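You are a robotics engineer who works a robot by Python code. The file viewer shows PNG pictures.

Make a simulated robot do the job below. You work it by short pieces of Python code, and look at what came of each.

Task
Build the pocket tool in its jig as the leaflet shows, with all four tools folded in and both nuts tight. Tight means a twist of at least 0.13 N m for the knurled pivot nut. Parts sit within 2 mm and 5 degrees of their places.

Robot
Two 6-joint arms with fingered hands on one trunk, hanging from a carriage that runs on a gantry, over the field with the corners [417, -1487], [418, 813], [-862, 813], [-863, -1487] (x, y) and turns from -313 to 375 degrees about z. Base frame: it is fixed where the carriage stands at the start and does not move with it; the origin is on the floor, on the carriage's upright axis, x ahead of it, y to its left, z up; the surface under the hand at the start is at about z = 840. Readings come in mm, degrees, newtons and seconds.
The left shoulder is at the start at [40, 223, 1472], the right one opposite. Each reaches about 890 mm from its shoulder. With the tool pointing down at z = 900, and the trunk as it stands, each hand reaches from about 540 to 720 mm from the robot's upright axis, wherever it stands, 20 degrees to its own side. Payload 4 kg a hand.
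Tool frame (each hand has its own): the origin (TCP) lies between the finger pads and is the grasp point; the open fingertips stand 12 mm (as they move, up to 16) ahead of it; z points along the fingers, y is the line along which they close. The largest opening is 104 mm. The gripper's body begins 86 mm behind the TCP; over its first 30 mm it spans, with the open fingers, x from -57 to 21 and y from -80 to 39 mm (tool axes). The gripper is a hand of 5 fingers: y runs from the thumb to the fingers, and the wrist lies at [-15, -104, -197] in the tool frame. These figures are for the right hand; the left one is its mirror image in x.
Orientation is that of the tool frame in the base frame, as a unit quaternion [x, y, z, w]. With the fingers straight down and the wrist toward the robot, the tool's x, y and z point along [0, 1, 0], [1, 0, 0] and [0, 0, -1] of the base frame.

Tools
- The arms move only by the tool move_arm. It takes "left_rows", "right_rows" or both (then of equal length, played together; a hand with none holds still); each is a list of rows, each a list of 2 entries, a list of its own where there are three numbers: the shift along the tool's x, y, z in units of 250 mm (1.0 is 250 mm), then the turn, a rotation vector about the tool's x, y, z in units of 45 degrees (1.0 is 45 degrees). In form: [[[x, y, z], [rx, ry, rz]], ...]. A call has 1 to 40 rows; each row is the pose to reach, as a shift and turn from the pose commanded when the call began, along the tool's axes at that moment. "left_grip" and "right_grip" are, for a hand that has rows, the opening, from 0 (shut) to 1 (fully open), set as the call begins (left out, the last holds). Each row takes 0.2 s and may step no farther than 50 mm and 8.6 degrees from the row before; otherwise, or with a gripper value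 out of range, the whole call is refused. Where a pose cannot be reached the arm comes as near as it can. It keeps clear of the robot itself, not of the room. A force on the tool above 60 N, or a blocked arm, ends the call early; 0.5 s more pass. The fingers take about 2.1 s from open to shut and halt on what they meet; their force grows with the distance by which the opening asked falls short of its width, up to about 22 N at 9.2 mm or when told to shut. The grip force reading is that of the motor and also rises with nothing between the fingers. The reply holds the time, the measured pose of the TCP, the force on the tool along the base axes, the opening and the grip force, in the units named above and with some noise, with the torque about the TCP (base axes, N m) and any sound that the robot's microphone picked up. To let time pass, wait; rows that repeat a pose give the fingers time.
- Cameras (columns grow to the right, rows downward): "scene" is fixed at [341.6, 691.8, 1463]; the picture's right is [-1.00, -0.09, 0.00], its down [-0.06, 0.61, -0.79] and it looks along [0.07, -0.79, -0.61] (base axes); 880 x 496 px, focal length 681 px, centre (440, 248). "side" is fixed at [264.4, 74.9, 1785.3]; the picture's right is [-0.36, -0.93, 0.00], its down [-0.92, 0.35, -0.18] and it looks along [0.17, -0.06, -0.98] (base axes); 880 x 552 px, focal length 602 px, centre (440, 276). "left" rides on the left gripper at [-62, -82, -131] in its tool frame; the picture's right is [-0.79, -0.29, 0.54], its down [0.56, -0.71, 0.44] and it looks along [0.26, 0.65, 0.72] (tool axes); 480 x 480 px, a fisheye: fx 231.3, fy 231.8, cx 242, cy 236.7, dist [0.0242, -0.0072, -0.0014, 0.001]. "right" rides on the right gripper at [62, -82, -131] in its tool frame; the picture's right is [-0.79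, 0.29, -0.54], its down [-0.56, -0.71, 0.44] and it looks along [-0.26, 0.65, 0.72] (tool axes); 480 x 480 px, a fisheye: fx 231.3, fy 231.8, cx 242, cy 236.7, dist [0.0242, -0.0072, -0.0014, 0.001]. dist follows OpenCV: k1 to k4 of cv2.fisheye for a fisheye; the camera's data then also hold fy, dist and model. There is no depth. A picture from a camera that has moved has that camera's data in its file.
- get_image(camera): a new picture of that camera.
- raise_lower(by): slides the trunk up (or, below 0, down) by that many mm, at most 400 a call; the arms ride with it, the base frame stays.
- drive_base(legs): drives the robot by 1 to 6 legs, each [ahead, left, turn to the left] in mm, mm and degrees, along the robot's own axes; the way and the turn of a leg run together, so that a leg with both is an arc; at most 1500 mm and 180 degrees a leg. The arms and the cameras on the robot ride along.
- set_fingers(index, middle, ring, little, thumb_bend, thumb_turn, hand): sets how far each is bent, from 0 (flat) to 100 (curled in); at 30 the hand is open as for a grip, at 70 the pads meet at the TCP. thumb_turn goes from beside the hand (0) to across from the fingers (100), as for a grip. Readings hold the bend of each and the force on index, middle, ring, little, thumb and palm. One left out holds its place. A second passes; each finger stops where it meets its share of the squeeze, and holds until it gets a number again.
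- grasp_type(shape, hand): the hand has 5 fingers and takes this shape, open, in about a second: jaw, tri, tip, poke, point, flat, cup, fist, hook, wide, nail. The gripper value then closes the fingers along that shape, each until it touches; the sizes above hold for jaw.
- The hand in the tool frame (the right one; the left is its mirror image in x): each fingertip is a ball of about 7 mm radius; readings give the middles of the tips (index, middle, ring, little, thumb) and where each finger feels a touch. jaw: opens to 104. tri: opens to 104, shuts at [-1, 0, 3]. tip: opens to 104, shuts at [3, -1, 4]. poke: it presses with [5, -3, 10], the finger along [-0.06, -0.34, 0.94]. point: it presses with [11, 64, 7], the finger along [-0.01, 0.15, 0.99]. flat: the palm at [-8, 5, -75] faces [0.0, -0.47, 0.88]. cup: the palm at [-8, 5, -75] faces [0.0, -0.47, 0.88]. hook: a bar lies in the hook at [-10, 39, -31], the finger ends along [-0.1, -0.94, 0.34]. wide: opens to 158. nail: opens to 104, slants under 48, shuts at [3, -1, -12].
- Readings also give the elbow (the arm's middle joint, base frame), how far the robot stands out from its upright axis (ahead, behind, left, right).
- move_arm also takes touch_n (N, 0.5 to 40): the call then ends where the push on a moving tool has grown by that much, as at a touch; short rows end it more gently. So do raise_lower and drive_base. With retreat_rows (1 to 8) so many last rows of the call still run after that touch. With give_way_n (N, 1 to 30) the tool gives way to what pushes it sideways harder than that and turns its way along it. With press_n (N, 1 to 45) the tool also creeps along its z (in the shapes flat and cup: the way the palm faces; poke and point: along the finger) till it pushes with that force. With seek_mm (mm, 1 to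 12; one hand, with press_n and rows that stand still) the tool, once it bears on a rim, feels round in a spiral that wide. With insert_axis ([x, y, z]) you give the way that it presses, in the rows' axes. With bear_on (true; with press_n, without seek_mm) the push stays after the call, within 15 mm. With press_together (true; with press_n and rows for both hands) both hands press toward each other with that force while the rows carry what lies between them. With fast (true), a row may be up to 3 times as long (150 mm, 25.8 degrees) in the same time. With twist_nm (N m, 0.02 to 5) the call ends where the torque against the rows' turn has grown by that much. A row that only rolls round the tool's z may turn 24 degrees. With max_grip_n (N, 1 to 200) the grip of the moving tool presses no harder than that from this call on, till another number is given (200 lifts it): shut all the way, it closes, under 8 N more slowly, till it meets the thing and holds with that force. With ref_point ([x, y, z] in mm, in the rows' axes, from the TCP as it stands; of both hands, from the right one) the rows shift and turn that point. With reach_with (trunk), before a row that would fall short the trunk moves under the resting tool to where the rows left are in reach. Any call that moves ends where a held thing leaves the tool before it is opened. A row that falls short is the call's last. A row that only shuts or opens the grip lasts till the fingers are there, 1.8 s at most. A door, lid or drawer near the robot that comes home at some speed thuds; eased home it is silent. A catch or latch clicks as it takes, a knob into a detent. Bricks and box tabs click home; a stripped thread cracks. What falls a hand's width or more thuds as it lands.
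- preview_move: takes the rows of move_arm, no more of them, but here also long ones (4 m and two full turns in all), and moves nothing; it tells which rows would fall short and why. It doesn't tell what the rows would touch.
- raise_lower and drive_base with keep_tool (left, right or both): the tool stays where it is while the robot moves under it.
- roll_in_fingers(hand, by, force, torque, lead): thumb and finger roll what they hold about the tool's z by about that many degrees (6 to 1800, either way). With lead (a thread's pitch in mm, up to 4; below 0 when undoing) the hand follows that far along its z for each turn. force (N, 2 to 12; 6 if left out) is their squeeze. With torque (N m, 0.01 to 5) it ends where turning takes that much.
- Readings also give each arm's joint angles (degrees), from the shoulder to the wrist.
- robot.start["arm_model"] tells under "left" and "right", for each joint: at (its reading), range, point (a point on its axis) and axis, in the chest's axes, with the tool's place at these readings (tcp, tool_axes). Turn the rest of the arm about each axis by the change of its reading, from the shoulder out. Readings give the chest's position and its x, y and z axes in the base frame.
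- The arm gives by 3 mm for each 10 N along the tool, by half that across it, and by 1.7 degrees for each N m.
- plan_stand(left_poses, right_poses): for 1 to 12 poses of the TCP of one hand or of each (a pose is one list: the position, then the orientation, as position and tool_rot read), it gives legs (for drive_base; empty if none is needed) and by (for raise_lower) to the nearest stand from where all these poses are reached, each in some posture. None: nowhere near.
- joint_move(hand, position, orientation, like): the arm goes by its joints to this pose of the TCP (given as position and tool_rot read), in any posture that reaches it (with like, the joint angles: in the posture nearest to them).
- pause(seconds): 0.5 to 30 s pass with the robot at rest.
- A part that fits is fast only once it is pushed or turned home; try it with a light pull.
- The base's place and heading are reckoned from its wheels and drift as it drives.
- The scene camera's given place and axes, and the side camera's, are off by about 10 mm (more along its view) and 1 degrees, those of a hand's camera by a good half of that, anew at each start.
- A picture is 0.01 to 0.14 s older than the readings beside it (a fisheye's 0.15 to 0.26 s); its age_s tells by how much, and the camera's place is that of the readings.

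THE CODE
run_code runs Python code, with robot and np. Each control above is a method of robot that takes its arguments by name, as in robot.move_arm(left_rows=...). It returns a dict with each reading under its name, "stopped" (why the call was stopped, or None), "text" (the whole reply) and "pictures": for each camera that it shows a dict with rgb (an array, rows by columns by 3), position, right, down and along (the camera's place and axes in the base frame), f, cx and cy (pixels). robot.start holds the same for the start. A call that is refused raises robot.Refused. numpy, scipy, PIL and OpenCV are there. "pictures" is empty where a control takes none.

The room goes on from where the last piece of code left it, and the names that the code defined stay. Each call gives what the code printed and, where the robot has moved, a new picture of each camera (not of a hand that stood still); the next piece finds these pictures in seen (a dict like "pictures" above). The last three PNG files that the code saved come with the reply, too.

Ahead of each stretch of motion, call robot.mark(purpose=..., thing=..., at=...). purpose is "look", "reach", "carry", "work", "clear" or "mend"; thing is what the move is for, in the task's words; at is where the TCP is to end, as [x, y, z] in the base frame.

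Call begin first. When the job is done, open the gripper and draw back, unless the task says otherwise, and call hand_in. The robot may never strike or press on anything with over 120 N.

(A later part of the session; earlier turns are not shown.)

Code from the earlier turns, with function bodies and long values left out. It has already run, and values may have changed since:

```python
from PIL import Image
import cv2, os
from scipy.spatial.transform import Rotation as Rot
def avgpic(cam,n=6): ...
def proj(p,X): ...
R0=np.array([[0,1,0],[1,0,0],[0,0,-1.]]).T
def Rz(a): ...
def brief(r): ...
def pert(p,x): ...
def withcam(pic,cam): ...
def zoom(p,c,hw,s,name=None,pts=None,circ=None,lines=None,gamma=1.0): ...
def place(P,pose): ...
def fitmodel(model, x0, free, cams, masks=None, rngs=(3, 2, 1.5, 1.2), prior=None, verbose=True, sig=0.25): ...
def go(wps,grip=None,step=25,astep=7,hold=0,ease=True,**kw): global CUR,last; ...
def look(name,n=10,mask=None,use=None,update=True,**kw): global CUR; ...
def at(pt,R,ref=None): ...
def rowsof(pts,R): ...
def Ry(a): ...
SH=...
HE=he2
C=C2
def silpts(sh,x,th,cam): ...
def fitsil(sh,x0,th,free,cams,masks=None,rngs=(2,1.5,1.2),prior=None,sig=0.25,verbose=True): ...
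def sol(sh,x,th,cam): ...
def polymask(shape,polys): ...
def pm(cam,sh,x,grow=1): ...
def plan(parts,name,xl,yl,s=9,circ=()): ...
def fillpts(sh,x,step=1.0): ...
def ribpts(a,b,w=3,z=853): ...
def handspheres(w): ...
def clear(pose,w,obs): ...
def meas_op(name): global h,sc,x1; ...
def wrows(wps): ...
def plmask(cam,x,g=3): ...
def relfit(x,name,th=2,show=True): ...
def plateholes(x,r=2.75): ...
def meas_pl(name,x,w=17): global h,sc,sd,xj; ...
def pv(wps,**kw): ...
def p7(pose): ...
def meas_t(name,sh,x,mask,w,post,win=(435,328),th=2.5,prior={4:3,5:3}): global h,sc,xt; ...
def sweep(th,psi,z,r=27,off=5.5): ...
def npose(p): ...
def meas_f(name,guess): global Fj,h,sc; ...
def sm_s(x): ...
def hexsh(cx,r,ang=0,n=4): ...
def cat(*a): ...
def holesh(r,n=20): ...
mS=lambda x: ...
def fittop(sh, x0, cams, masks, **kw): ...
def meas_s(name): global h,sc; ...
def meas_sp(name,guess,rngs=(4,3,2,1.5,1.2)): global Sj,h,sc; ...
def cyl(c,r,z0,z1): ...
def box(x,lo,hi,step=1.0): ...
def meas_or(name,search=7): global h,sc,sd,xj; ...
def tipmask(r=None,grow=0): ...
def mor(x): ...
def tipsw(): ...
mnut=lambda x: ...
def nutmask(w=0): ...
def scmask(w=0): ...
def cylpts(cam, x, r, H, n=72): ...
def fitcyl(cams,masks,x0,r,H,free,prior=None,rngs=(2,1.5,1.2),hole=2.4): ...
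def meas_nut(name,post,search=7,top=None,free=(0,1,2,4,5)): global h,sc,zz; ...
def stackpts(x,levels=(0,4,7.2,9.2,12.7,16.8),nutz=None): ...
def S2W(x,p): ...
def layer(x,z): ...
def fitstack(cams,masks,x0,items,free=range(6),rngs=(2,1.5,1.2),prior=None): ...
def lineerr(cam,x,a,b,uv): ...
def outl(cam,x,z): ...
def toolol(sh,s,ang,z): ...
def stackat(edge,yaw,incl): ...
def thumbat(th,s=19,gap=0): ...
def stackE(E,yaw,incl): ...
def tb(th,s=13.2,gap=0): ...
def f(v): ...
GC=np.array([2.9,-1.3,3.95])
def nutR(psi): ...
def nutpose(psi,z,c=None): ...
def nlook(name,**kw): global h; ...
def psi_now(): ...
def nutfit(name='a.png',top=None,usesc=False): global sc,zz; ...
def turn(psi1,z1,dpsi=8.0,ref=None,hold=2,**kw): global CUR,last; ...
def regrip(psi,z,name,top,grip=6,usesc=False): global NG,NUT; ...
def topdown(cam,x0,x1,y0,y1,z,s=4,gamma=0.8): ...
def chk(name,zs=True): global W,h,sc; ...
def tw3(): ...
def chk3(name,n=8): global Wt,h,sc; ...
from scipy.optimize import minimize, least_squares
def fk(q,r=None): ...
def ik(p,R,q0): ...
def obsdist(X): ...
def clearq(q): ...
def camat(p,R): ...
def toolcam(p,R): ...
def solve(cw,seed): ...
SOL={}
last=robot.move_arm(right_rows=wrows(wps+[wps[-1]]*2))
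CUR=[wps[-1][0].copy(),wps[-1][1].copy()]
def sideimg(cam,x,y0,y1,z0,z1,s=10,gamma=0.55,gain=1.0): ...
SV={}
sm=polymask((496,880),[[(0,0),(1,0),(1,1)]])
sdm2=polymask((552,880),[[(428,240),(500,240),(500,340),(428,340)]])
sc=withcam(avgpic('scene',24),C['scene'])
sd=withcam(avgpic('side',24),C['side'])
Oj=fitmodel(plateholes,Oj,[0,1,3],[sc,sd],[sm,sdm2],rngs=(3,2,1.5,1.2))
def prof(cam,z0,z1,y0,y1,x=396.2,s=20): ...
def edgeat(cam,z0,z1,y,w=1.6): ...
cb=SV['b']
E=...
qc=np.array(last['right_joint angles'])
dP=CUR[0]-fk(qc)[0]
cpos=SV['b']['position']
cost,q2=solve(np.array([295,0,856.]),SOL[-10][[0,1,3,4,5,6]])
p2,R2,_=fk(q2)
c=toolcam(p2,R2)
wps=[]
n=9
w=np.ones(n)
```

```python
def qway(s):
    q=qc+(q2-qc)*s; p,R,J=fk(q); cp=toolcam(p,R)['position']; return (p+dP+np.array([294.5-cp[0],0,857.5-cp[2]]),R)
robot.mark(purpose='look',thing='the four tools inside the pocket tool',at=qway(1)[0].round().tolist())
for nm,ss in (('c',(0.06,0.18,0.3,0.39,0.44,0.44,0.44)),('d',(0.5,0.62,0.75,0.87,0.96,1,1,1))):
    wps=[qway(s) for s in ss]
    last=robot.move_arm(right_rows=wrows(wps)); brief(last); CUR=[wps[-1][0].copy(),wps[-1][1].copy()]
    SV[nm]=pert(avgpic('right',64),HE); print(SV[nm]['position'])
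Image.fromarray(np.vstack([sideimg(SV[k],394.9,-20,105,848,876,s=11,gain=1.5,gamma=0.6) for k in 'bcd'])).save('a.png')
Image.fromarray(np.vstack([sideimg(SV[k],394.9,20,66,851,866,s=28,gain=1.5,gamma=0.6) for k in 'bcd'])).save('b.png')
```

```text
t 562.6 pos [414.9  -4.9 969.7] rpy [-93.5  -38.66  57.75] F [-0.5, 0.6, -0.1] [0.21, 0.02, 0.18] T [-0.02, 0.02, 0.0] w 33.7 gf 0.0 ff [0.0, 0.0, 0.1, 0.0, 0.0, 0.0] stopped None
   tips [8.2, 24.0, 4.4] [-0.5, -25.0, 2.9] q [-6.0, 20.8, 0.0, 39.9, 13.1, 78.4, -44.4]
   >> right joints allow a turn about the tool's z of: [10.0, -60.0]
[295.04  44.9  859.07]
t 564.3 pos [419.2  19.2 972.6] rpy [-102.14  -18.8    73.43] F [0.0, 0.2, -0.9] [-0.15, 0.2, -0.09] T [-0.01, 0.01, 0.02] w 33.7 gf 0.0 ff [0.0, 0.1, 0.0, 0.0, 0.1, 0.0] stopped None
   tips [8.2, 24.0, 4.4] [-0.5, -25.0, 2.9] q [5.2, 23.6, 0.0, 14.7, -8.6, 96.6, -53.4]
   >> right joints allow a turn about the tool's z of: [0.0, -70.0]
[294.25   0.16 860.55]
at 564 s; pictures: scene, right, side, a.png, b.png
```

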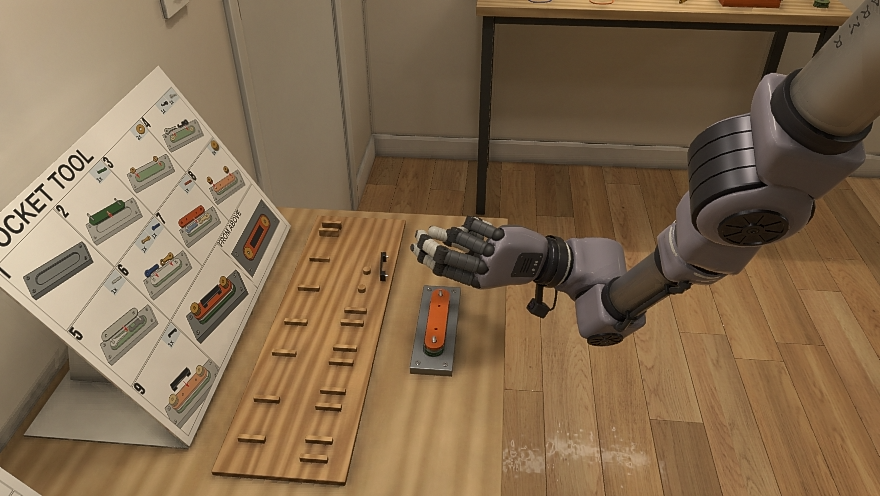

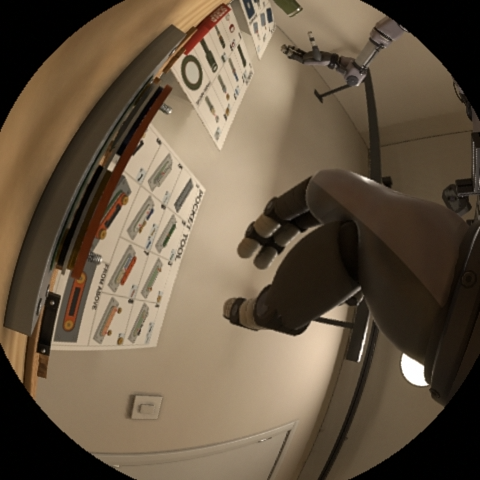

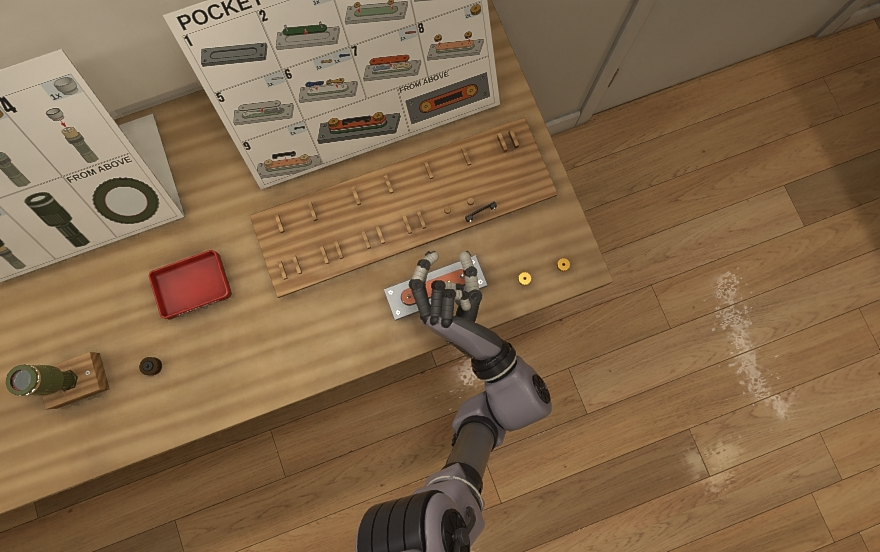

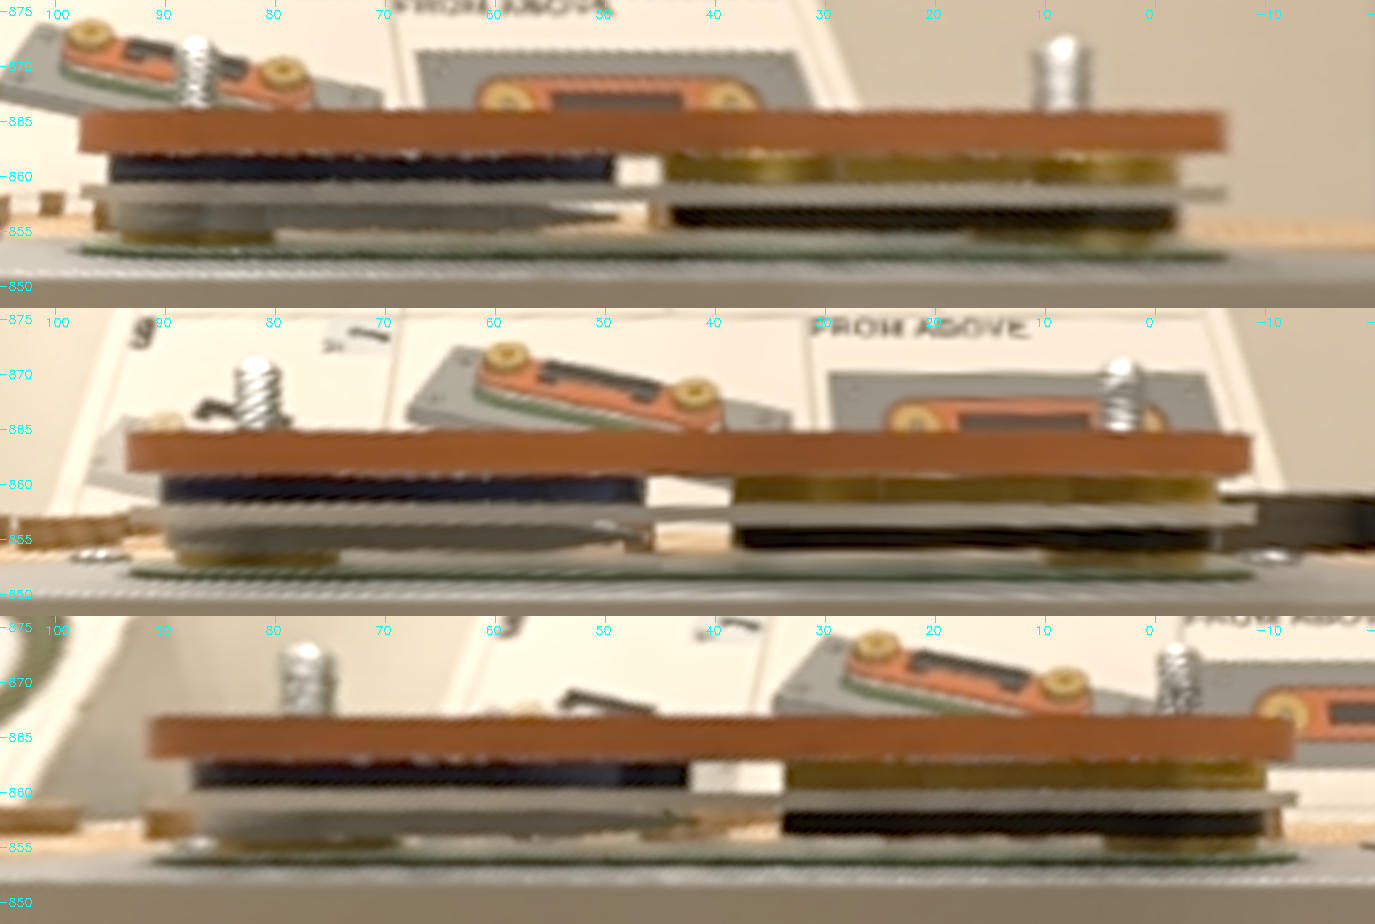

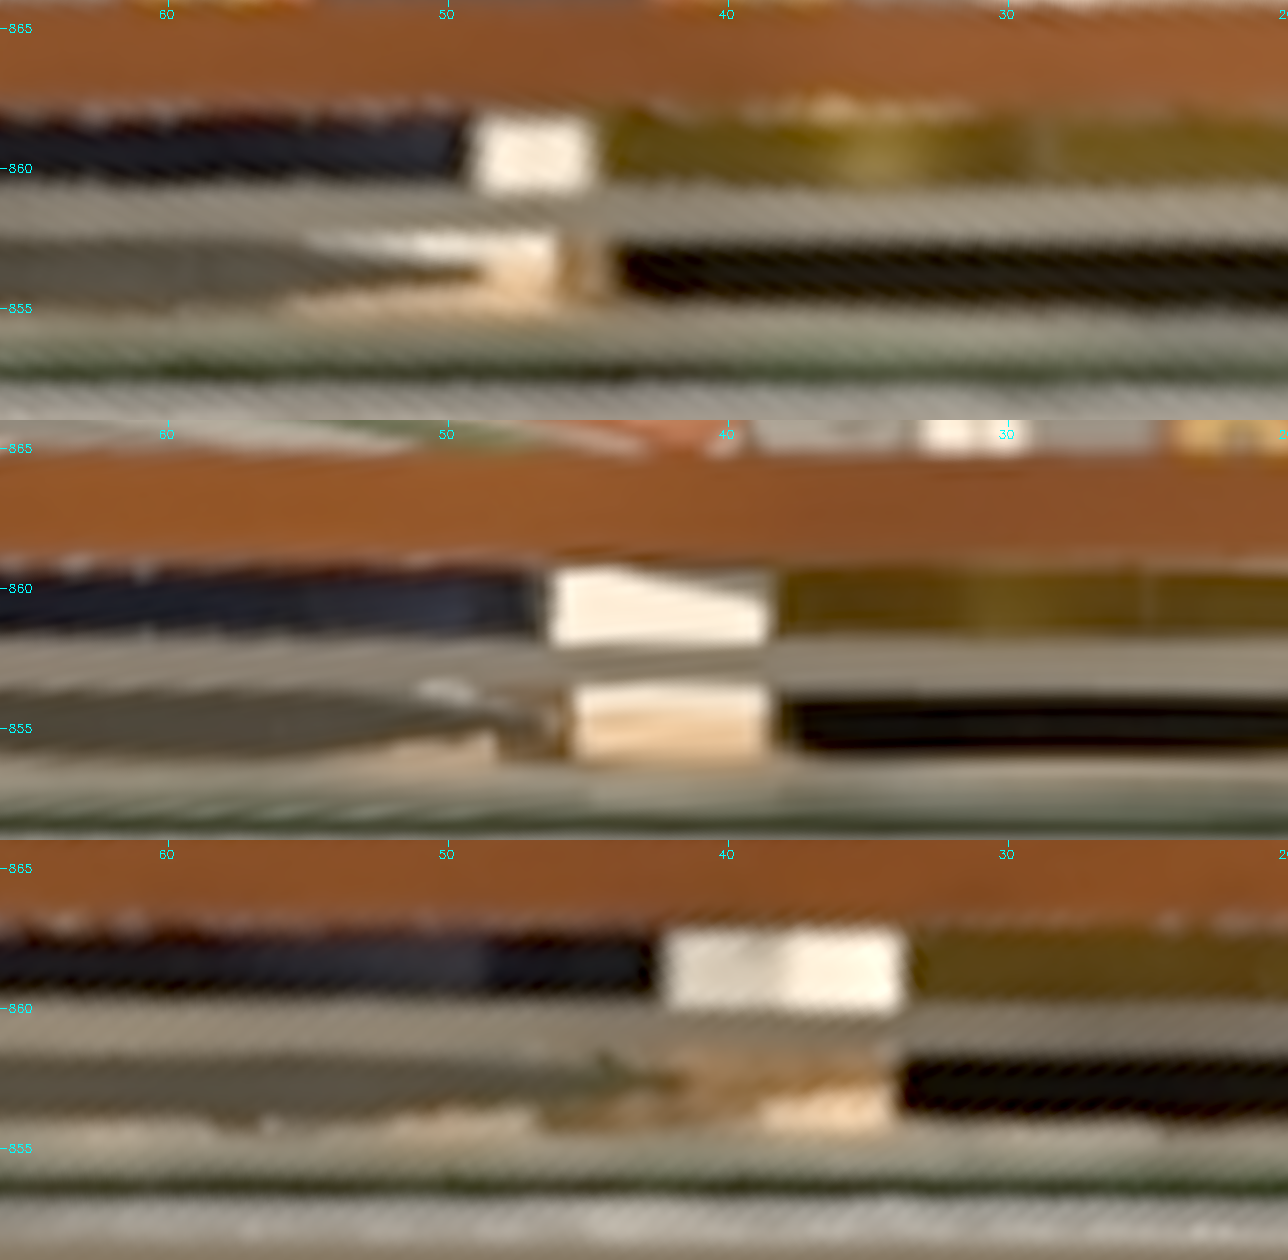

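```python
X0=394.9
def edge2(cam,z0,z1,y,w=1.4,lin=2.2):
    for _ in range(2):
        ys,P=prof(cam,z0,z1,y-w,y+w,x=X0); P=(np.clip(P,0,255)/255)**lin; a=P[:6].mean(0); b=P[-6:].mean(0); f=(P-a)@(b-a)/((b-a)@(b-a)); y=float(ys[-1]-f.mean()*(ys[-1]-ys[0]))
    return round(y,2)
G={'b':dict(dz=0,oL=97.7,oR=-6.5,fB=95.1,sB=-2.1,fT=49.2,sT=44.7,oT=43.9),
   'c':dict(dz=-1.1,oL=93.4,oR=-8.7,fB=90.3,sB=-5.8,fT=46.4,sT=38.4,oT=38.2),
   'd':dict(dz=0.8,oL=91.4,oR=-12.6,fB=87.5,sB=-10.1,fT=42.3,sT=33.6,oT=33.9)}
ZZ={'oL':(863,865.3),'oR':(863,865.3),'fB':(860.1,861.2),'sB':(860.1,861.2),'fT':(860.1,861.2),'sT':(860.1,861.2),'oT':(855.7,856.4)}
def sil(cam,pts,side):
    c=cam['position']; yp=c[1]+(pts[:,1]-c[1])*(X0-c[0])/(pts[:,0]-c[0]); return yp.max() if side>0 else yp.min()
t=np.linspace(0,2*np.pi,720); U=np.c_[np.cos(t),np.sin(t)]
SC=np.array([406.84,41.9]); PLp=SC+[-0.14,44]; PRp=SC+[0.14,-44]
FILE=np.array([[8,5.5],[37,5.5],[40,3],[40,-3],[37,-5.5],[8,-5.5]],float); print(np.asarray(SH['file'][0])[np.asarray(SH['file'][0])[:,0]>35])
DRV=np.array([[20,3.3],[40,3.3],[40,-3.3],[20,-3.3]],float); SPN=np.array([32,0])+8*U; OPN=np.asarray(SH['opener'][0])
def tool(P,piv,base,th,dL=0,flip=1):
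    a=np.radians(base+th); Q=P*[1,flip]+[dL,0]; return piv+Q@np.array([[np.cos(a),np.sin(a)],[-np.sin(a),np.cos(a)]])
MEAS={}
for k,g in G.items():
    cam=SV[k]; m={n:edge2(cam,ZZ[n][0]+g['dz'],ZZ[n][1]+g['dz'],g[n]) for n in ZZ}
    pr={'oL':sil(cam,PLp+12*U,1),'oR':sil(cam,PRp+12*U,-1),'fB':sil(cam,PLp+9*U,1),'sB':sil(cam,PRp+9*U,-1)}
    A=np.polyfit([m[n] for n in pr],[pr[n] for n in pr],1); res=[round(np.polyval(A,m[n])-pr[n],2) for n in pr]
    MEAS[k]={n:np.polyval(A,m[n]) for n in ('fT','sT','oT')}; MEAS[k]['A']=A; print(k,m,A,res)
for k,v in zip('bcd',(48.6,46.2,41.5)): MEAS[k]['dT']=np.polyval(MEAS[k]['A'],v)
def fitt(key,P,piv,base,side,flip=1):
    f=lambda z:[sil(SV[k],tool(P,piv,base,z[0],z[1],flip),side)-MEAS[k][key] for k in 'bcd']
    s=least_squares(f,[0.1,0.]); tip=tool(np.array([[40.,0]]),piv,base,s.x[0])[0]; print(key,'angle %.1f dL %.2f'%tuple(s.x),'tip dx %.1f'%(tip[0]-SC[0]),np.round(s.fun,2))
fitt('fT',FILE,PLp,-89.82,-1); fitt('dT',DRV,PLp,-89.82,-1); fitt('sT',SPN,PRp,90.18,1); fitt('oT',OPN,PRp,90.18,1); fitt('oT',OPN,PRp,90.18,1,-1)
```

```text
[[35.97 -5.5 ]
 [36.99 -5.5 ]
 [40.   -2.5 ]
 [40.   -1.5 ]
 [40.   -0.5 ]
 [40.    0.5 ]
 [40.    1.5 ]
 [40.    2.5 ]
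 [36.99  5.5 ]
 [35.97  5.5 ]]
b {'oL': 97.98, 'oR': -6.62, 'fB': 95.34, 'sB': -2.32, 'fT': 48.71, 'sT': 45.15, 'oT': 44.21} [ 1.   -0.46] [np.float64(-0.03), np.float64(-0.13), np.float64(0.02), np.float64(0.14)]
c {'oL': 93.6, 'oR': -8.83, 'fB': 90.59, 'sB': -5.75, 'fT': 46.12, 'sT': 38.95, 'oT': 38.82} [ 1.   -0.32] [np.float64(-0.04), np.float64(0.04), np.float64(0.04), np.float64(-0.04)]
d {'oL': 91.64, 'oR': -12.41, 'fB': 87.88, 'sB': -10.16, 'fT': 41.98, 'sT': 34.03, 'oT': 34.34} [ 1.   -0.04] [np.float64(-0.04), np.float64(0.24), np.float64(0.04), np.float64(-0.24)]
fT angle -7.6 dL -0.02 tip dx -5.3 [ 0.06 -0.11  0.05]
dT angle -6.8 dL 0.02 tip dx -4.8 [ 0.16 -0.29  0.12]
sT angle -0.7 dL -0.19 tip dx 0.5 [ 0.09 -0.19  0.1 ]
oT angle -0.6 dL 0.19 tip dx 0.4 [-0.01  0.01 -0.01]
oT angle 3.9 dL 0.08 tip dx -2.7 [ 0.06 -0.11  0.05]
at 564 s; pictures: none, as the robot has not moved
```

```python
Rp=Rz(-9.2)@Ry(0.3)@R0
def jpath(ptarget,Rtarget,qseed,lift=35,n=17,bump=25):
    qc=np.array(last['right_joint angles']); dP=CUR[0]-fk(qc)[0]
    qb,e=ik(ptarget-dP,Rtarget,qseed); w=np.ones(n); w[0]=w[-1]=0.5; wps=[]; mc=1e9
    for s in np.cumsum(w)/w.sum():
        q=qc+(qb-qc)*s; p,R,J=fk(q); dz=bump*np.sin(np.pi*s)**0.7 if s<1-1e-9 else 0
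        q_,e_=ik(p+[0,0,dz],R,q); mc=min(mc,clearq(q_).min()); wps.append((p+dP+[0,0,dz],R))
    st=[(np.linalg.norm(b[0]-a[0]),np.degrees(Rot.from_matrix(b[1]@a[1].T).magnitude())) for a,b in zip([CUR]+wps[:-1],wps)]
    print('qb',qb,'e',round(e,2),'min clear',round(mc),'steps',np.max(st,0)); return wps
tgt=at([406.3,49.3,905],Rp,ref=GC)
wps=jpath(tgt[0],tgt[1],np.array([-18,32,0,90,22,-34,13.]),n=20,bump=25)
print([w[0].round().tolist() for w in wps]); print(robot.preview_move(right_rows=wrows(wps))['text'][:300])
```

```text
qb [-19.31  34.44   0.    96.21  22.09 -40.32  18.55] e 0.0 min clear 11 steps [21.72  6.38]
[[426.0, 11.0, 973.0], [438.0, -2.0, 970.0], [448.0, -14.0, 966.0], [456.0, -25.0, 963.0], [464.0, -34.0, 959.0], [469.0, -42.0, 955.0], [474.0, -49.0, 951.0], [477.0, -53.0, 948.0], [478.0, -55.0, 943.0], [479.0, -56.0, 939.0], [478.0, -53.0, 935.0], [475.0, -49.0, 931.0], [471.0, -42.0, 927.0], [466.0, -33.0, 923.0], [459.0, -22.0, 920.0], [451.0, -9.0, 917.0], [440.0, 5.0, 915.0], [428.0, 21.0, 913.0], [415.0, 38.0, 911.0], [407.0, 46.0, 909.0]]
right hand would fall short: row 13, 14, 15, 16 (row 13: the arm can't take that pose from this posture; short by 8.0 mm and 6.0 degrees; another posture of the arm reaches the last pose; with reach_with the robot looks for a place from which the rows are in reach)
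right fingertips at the last pose,
at 564 s; pictures: scene, side
```

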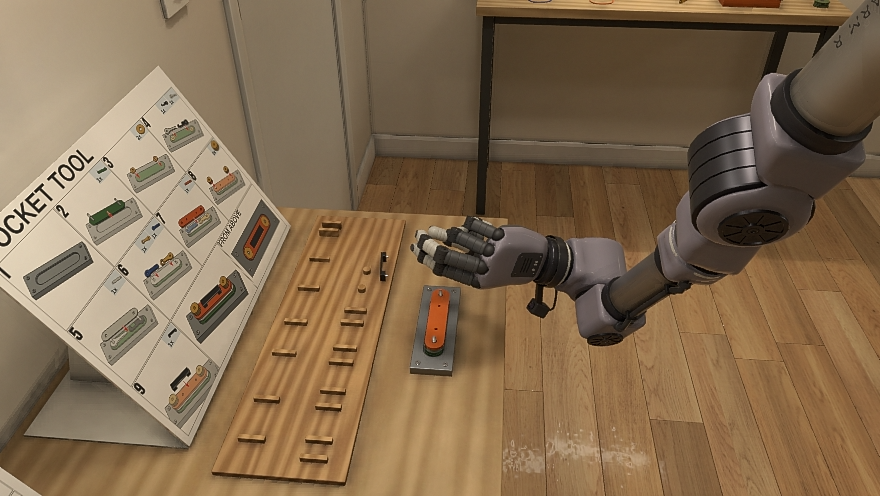

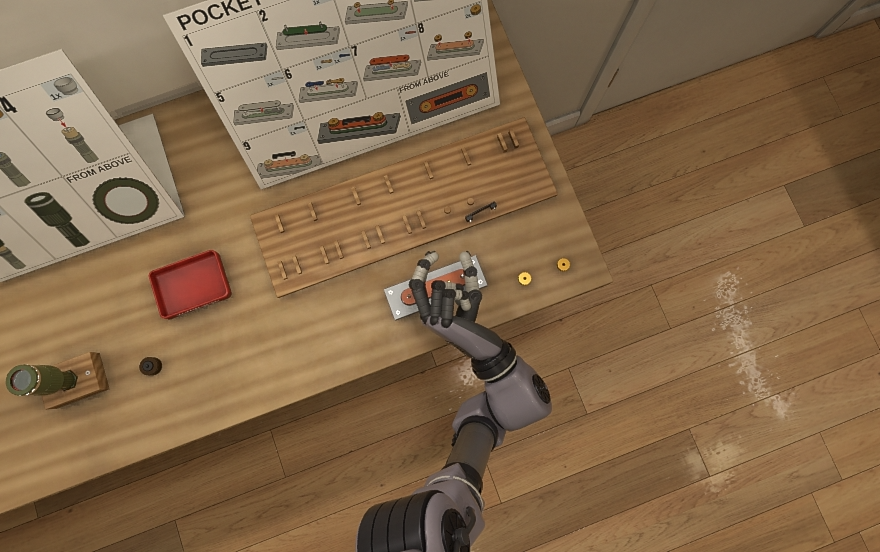

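```python
def jpath(ptarget,Rtarget,qseed,n=17,dq=(0,0,0,0,0,0,0)):
    qc=np.array(last['right_joint angles']); dP=CUR[0]-fk(qc)[0]; dR=CUR[1]@fk(qc)[1].T
    qb,e=ik(ptarget-dP,dR.T@Rtarget,qseed); w=np.ones(n); w[0]=w[-1]=0.5; wps=[]; mc=[]
    for s in np.cumsum(w)/w.sum():
        q=qc+(qb-qc)*s+np.sin(np.pi*s)*np.array(dq); p,R,J=fk(q); mc.append(round(clearq(q).min())); wps.append((p+dP,dR@R))
    st=[(np.linalg.norm(b[0]-a[0]),np.degrees(Rot.from_matrix(b[1]@a[1].T).magnitude())) for a,b in zip([CUR]+wps[:-1],wps)]
    print('qb',qb,'e',round(e,2),'clear',mc,'steps',np.max(st,0)); return wps
for dq in ((-4,0,0,14,0,0,0),(-6,3,0,16,0,0,0),(-8,2,0,18,8,0,-8)):
    wps=jpath(tgt[0],tgt[1],np.array([-18,32,0,90,22,-34,13.]),n=20,dq=dq)
    print([w[0].round().tolist() for w in wps[::3]]); print(robot.preview_move(right_rows=wrows(wps))['text'][:100])
```

```text
qb [-19.32  34.65   0.    96.16  22.71 -40.24  18.59] e 0.0 clear [7, 7, 14, 23, 33, 41, 44, 51, 59, 69, 80, 75, 69, 62, 54, 40, 30, 24, 21, 21] steps [20.51  7.43]
[[428.0, 13.0, 972.0], [471.0, -4.0, 976.0], [499.0, -7.0, 981.0], [510.0, -1.0, 977.0], [499.0, 11.0, 959.0], [467.0, 26.0, 933.0], [417.0, 43.0, 911.0]]
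every row is in reach
right fingertips at the last pose, as now bent (base frame): [[431.0, 52.0, 90
qb [-19.32  34.65   0.    96.16  22.71 -40.24  18.59] e 0.0 clear [8, 11, 20, 31, 43, 52, 57, 65, 74, 84, 93, 89, 81, 73, 60, 46, 35, 27, 22, 21] steps [21.03  7.73]
[[427.0, 11.0, 973.0], [466.0, -14.0, 984.0], [493.0, -20.0, 994.0], [504.0, -12.0, 991.0], [494.0, 3.0, 971.0], [464.0, 20.0, 940.0], [416.0, 42.0, 912.0]]
every row is in reach
right fingertips at the last pose, as now bent (base frame): [[431.0, 52.0, 90
qb [-19.32  34.65   0.    96.16  22.71 -40.24  18.59] e 0.0 clear [8, 11, 18, 27, 38, 48, 58, 64, 72, 80, 81, 75, 69, 58, 47, 36, 28, 24, 21, 21] steps [17.97  7.7 ]
[[426.0, 9.0, 974.0], [456.0, -24.0, 986.0], [479.0, -29.0, 992.0], [490.0, -13.0, 983.0], [482.0, 12.0, 960.0], [456.0, 32.0, 932.0], [415.0, 45.0, 911.0]]
every row is in reach
right fingertips at the last pose, as now bent (base frame): [[431.0, 52.0, 90
at 564 s; pictures: scene, side
```

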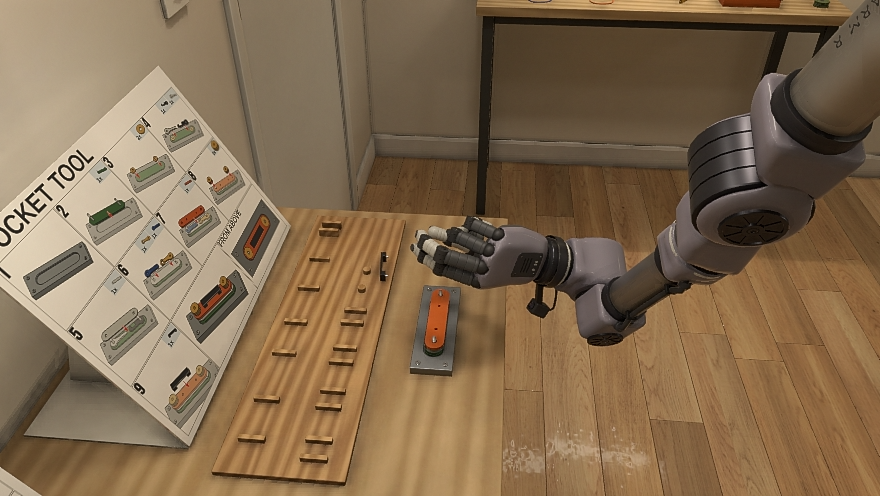

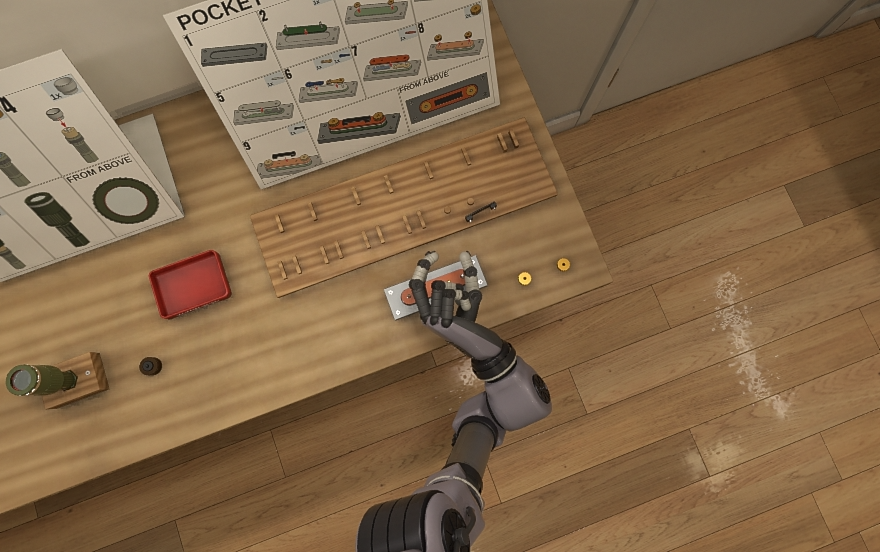

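```python
robot.mark(purpose='mend',thing='file and screwdriver (fold them in)',at=[407,46,864])
last=robot.move_arm(right_rows=wrows(wps+[wps[-1]])); brief(last); CUR=[wps[-1][0].copy(),wps[-1][1].copy()]
last=robot.grasp_type(shape='tip',hand='right'); brief(last)
go([at([406.0,49.3,873],Rp,ref=GC)],step=5,grip=30/104,hold=2)
h=look('f1',10,tipmask()); print(tipsw())
sc=withcam(avgpic('scene',12),C['scene']); sd=withcam(avgpic('side',12),C['side'])
scm=polymask((496,880),[[(400,260),(480,260),(480,298),(400,298)],[(400,298),(427,298),(425,326),(400,326)],[(446,298),(480,298),(480,328),(445,328)]])
Oj=fitmodel(plateholes,Oj,[0,1,3],[h,sc],[tipmask(),scm],rngs=(3,2,1.5,1.2))
W=tipsw()
zoom(h,(235,270),(65,50),8,'a.png',gamma=0.6,circ=[(W[0],7),(W[1],8)],pts=W,lines=[place(plateholes(Oj)[0],Oj)])
zoom(sc,(437,322),(28,36),14,'b.png',gamma=0.6,circ=[(W[0],7),(W[1],8)],pts=W,lines=[place(plateholes(Oj)[0],Oj)])
```

```text
t 568.6 pos [406.4  46.6 908.3] rpy [ 0.07  0.09 -9.24] F [1.4, 0.6, -0.4]  T [-0.03, -0.02, 0.0] w 33.7 gf 0.1 ff [0.0, 0.0, 0.0, 0.0, 0.0, 0.0] stopped None
   tips [8.2, 24.0, 4.4] [-0.5, -25.0, 2.9] q [-19.6, 34.6, 0.0, 96.4, 22.1, -40.0, 19.0]
   >> right joints allow a turn about the tool's z of: [170.0, -160.0]
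t 569.5 pos [406.8  46.6 908.3] rpy [ 0.15  0.17 -9.17] F [0.9, 0.0, 0.6]  T [-0.03, 0.02, 0.0] w 102.1 gf 0.1 ff [0.1, 0.0, 0.1, 0.0, 0.0, 0.1] stopped None
   tips [10.7, 56.5, 3.7] [-0.1, -59.0, 1.9] q [-19.6, 34.6, 0.0, 96.4, 22.1, -40.0, 18.8]
t 571.6 pos [407.5  47.7 876.9] rpy [ 0.15  0.17 -9.17] F [-0.2, -0.3, 0.1] [0.19, -0.31, -0.06] T [0.02, -0.02, 0.01] w 28.5 gf 0.0 ff [0.1, 0.0, 0.0, 0.1, 0.1, 0.1] stopped None
   tips [7.7, 20.2, 4.8] [0.3, -23.1, 2.8] q [-16.5, 30.7, 0.0, 89.6, 22.6, -36.8, 13.5]
   >> right joints allow a turn about the tool's z of: [180.0, -130.0]
loc d [ 0.88 -0.52 -0.54  0.02 -0.05 -0.01] sd [0.32 0.32 0.33] n 354 med 0.13 tool [406.72  46.43 877.41] [ 0.06  0.22 -9.26]
   seen - expected [-0.12  0.2   0.47] [ 0.05 -0.09 -0.06]
[array([428.86,  50.62, 872.54]), array([384.94,  50.28, 874.7 ])]
fit [407.07  42.25 865.09  90.47   0.     0.    88.14  11.96] sd [0.06 0.09 0.11] [(106, 0.13), (109, 0.16)]
at 572 s; pictures: scene, right, side, a.png, b.png
```

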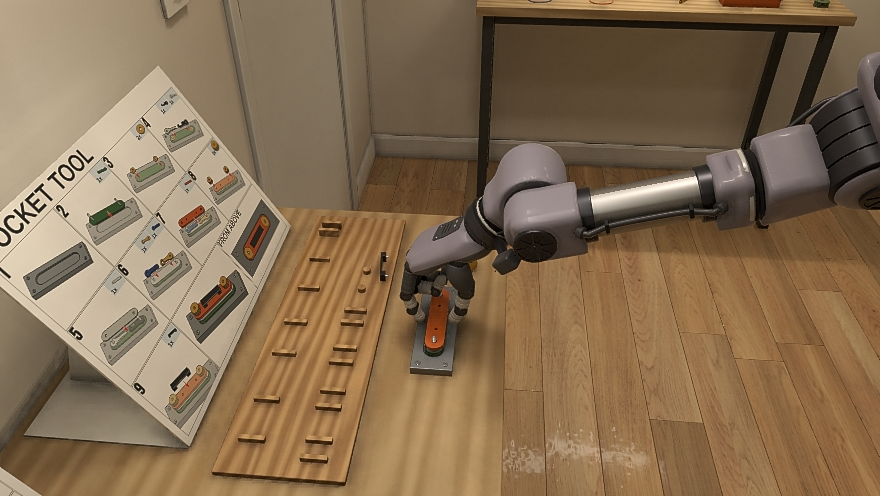

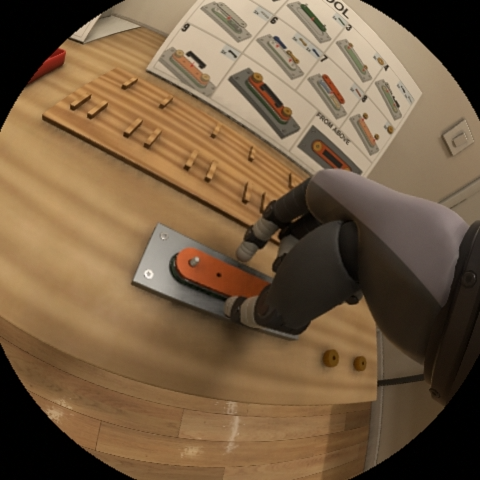

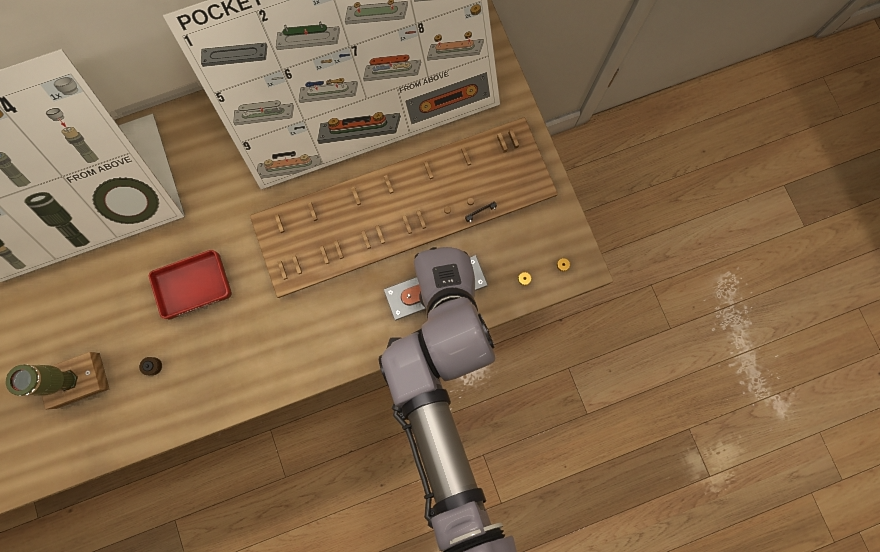

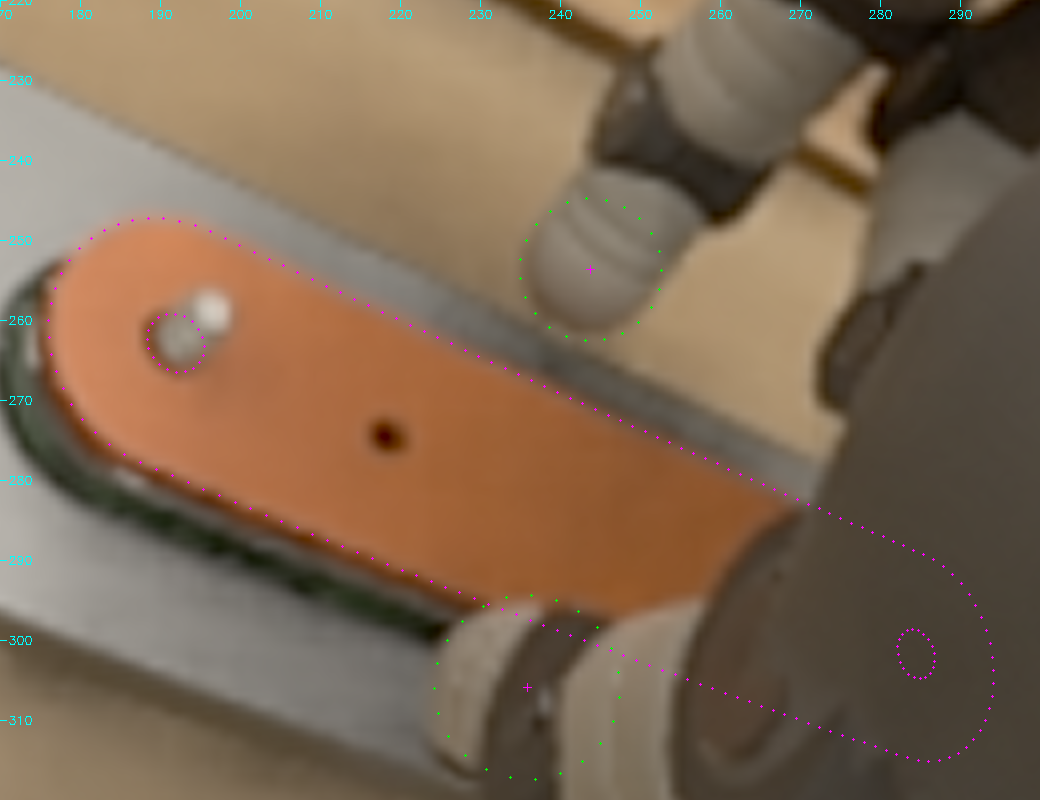

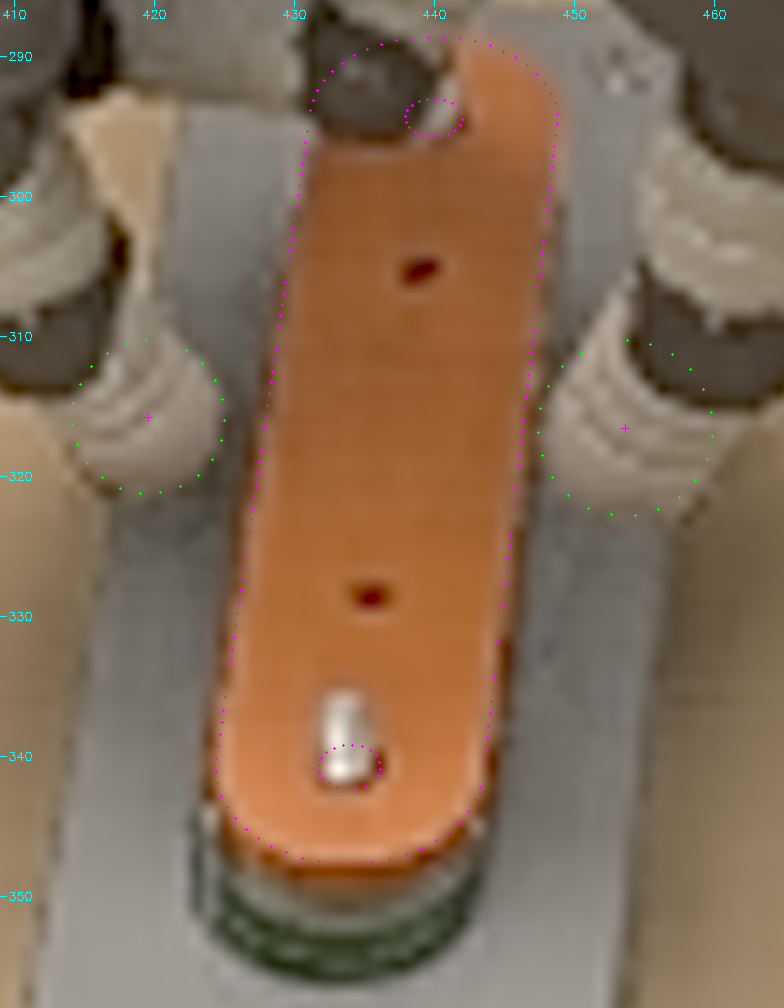

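```python
Rp2=Rz(-9.2)@Ry(-1.3)@R0
go([at([406.1,49.5,865],Rp2,ref=GC),at([406.1,49.5,858.2],Rp2,ref=GC)],step=2.5,hold=0,touch_n=2)
h=look('f2',6,tipmask()); print(tipsw()); CMD=[CUR[0].copy(),CUR[1].copy()]
last=robot.move_arm(right_rows=rowsof([CUR[0]-[0,0,1.0]]*5,CUR[1]),right_grip=20/104,max_grip_n=4); brief(last); CMD[0]=CMD[0]-[0,0,1.0]
for i in range(5):
    r=robot.pause(seconds=0.5)
    print(r['time'],r['right_position'],r['right_ft_force'],r.get('right_mean force'),r['right_grip_width'],r['right_grasp_force'],r['right_finger forces'],r['right_fingertips'][0],r['right_fingertips'][4],r.get('right_touch'))
last=r; chk('f3')
```

```text
t 573.9 pos [406.3  46.7 861.8] rpy [ 0.02 -1.22 -9.08] F [-0.4, 0.0, 1.0]  T [-0.02, -0.02, 0.0] w 30.1 gf 0.2 ff [0.3, 0.1, 0.0, 0.1, 0.2, 0.0] stopped stopped in row 8 (right hand): the force on the tool changed by as much as was asked; the commanded pose now lies on the row's line, as far along as the tool got
   tips [7.7, 20.2, 4.8] [0.3, -23.1, 2.8] q [-15.9, 29.2, 0.0, 86.5, 22.0, -33.4, 11.9]
   >> right joints allow a turn about the tool's z of: [180.0, -120.0]
   >> stopped in row 8 (right hand): the force on the tool changed by as much as was asked; the commanded pose now lies on the row's line, as far along as the tool got
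loc d [ 0.98  0.42  0.23 -0.04 -0.01  0.  ] sd [0.3  0.28 0.32] n 337 med 0.12 tool [406.07  45.75 862.85] [-0.15 -1.03 -9.33]
   seen - expected [-0.76 -0.7   0.67] [-0.1   0.3  -0.13]
[array([428.32,  49.88, 858.41]), array([384.36,  49.61, 859.65])]
t 575.4 pos [404.3  46.4 862.9] rpy [ 0.16 -1.04 -9.08] F [-1.3, 0.6, 1.5] [-2.48, 0.47, 2.73] T [-0.01, 0.06, 0.03] w 26.2 gf 4.2 ff [1.9, 0.0, 0.1, 0.0, 4.7, 0.1] stopped None
   tips [7.0, 16.4, 2.6] [-1.0, -22.4, 3.0] q [-16.0, 29.1, 0.0, 86.6, 22.0, -33.4, 12.0]
   >> right joints allow a turn about the tool's z of: [180.0, -120.0]
576.0 [404.4, 46.4, 862.9] [-2.3, 1.4, 2.2] [-2.7, 0.38, 3.07] 26.2 4.1 [1.1, 0.0, 0.0, 0.1, 4.8, 0.1] [7.0, 16.4, 2.6] [-1.0, -22.4, 3.0] [[10.8, 16.1, 11.2], None, None, None, [-1.4, -24.4, 12.1]]
576.6 [404.4, 46.4, 862.9] [-2.2, -0.1, 2.4] [-2.91, 0.77, 2.86] 26.2 4.1 [1.3, 0.0, 0.0, 0.0, 4.7, 0.0] [7.0, 16.4, 2.6] [-1.0, -22.4, 3.0] [[11.3, 17.8, 12.4], None, None, None, [-1.6, -23.6, 11.5]]
577.2 [404.4, 46.4, 862.9] [-2.1, 1.7, 2.1] [-2.81, 0.94, 2.56] 26.4 4.5 [1.3, 0.0, 0.1, 0.1, 4.8, 0.0] [7.0, 16.4, 2.6] [-1.0, -22.4, 3.0] [[11.3, 17.4, 10.3], None, None, None, [-1.6, -23.7, 12.8]]
577.8 [404.4, 46.4, 862.9] [-1.9, 1.9, 3.2] [-2.33, 0.78, 2.46] 26.4 3.9 [2.0, 0.0, 0.1, 0.0, 4.8, 0.0] [7.0, 16.4, 2.6] [-1.0, -22.4, 3.0] [[10.8, 17.5, 12.9], None, None, None, [-0.6, -24.2, 12.6]]
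578.4 [404.4, 46.3, 862.9] [-2.1, 0.6, 2.5] [-2.16, 0.6, 2.67] 26.4 4.2 [2.1, 0.1, 0.0, 0.1, 4.7, 0.0] [7.0, 16.4, 2.6] [-1.0, -22.4, 3.0] [[10.6, 17.6, 12.4], None, None, None, [-1.6, -24.0, 12.2]]
loc d [-0.19  0.28  0.98  0.01 -0.09  0.08] sd [0.31 0.29 0.33] n 340 med 0.18 tool [405.28  46.29 862.12] [-0.05 -1.02 -9.26]
   seen - expected [-0.79  0.54 -0.72] [ 0.1  -0.01  0.07]
GC [404.54  49.34 858.15] [array([423.63,  50.39, 859.83]), array([384.06,  48.73, 858.74])]
at 581 s; pictures: scene, right, side, a.png, b.png
```

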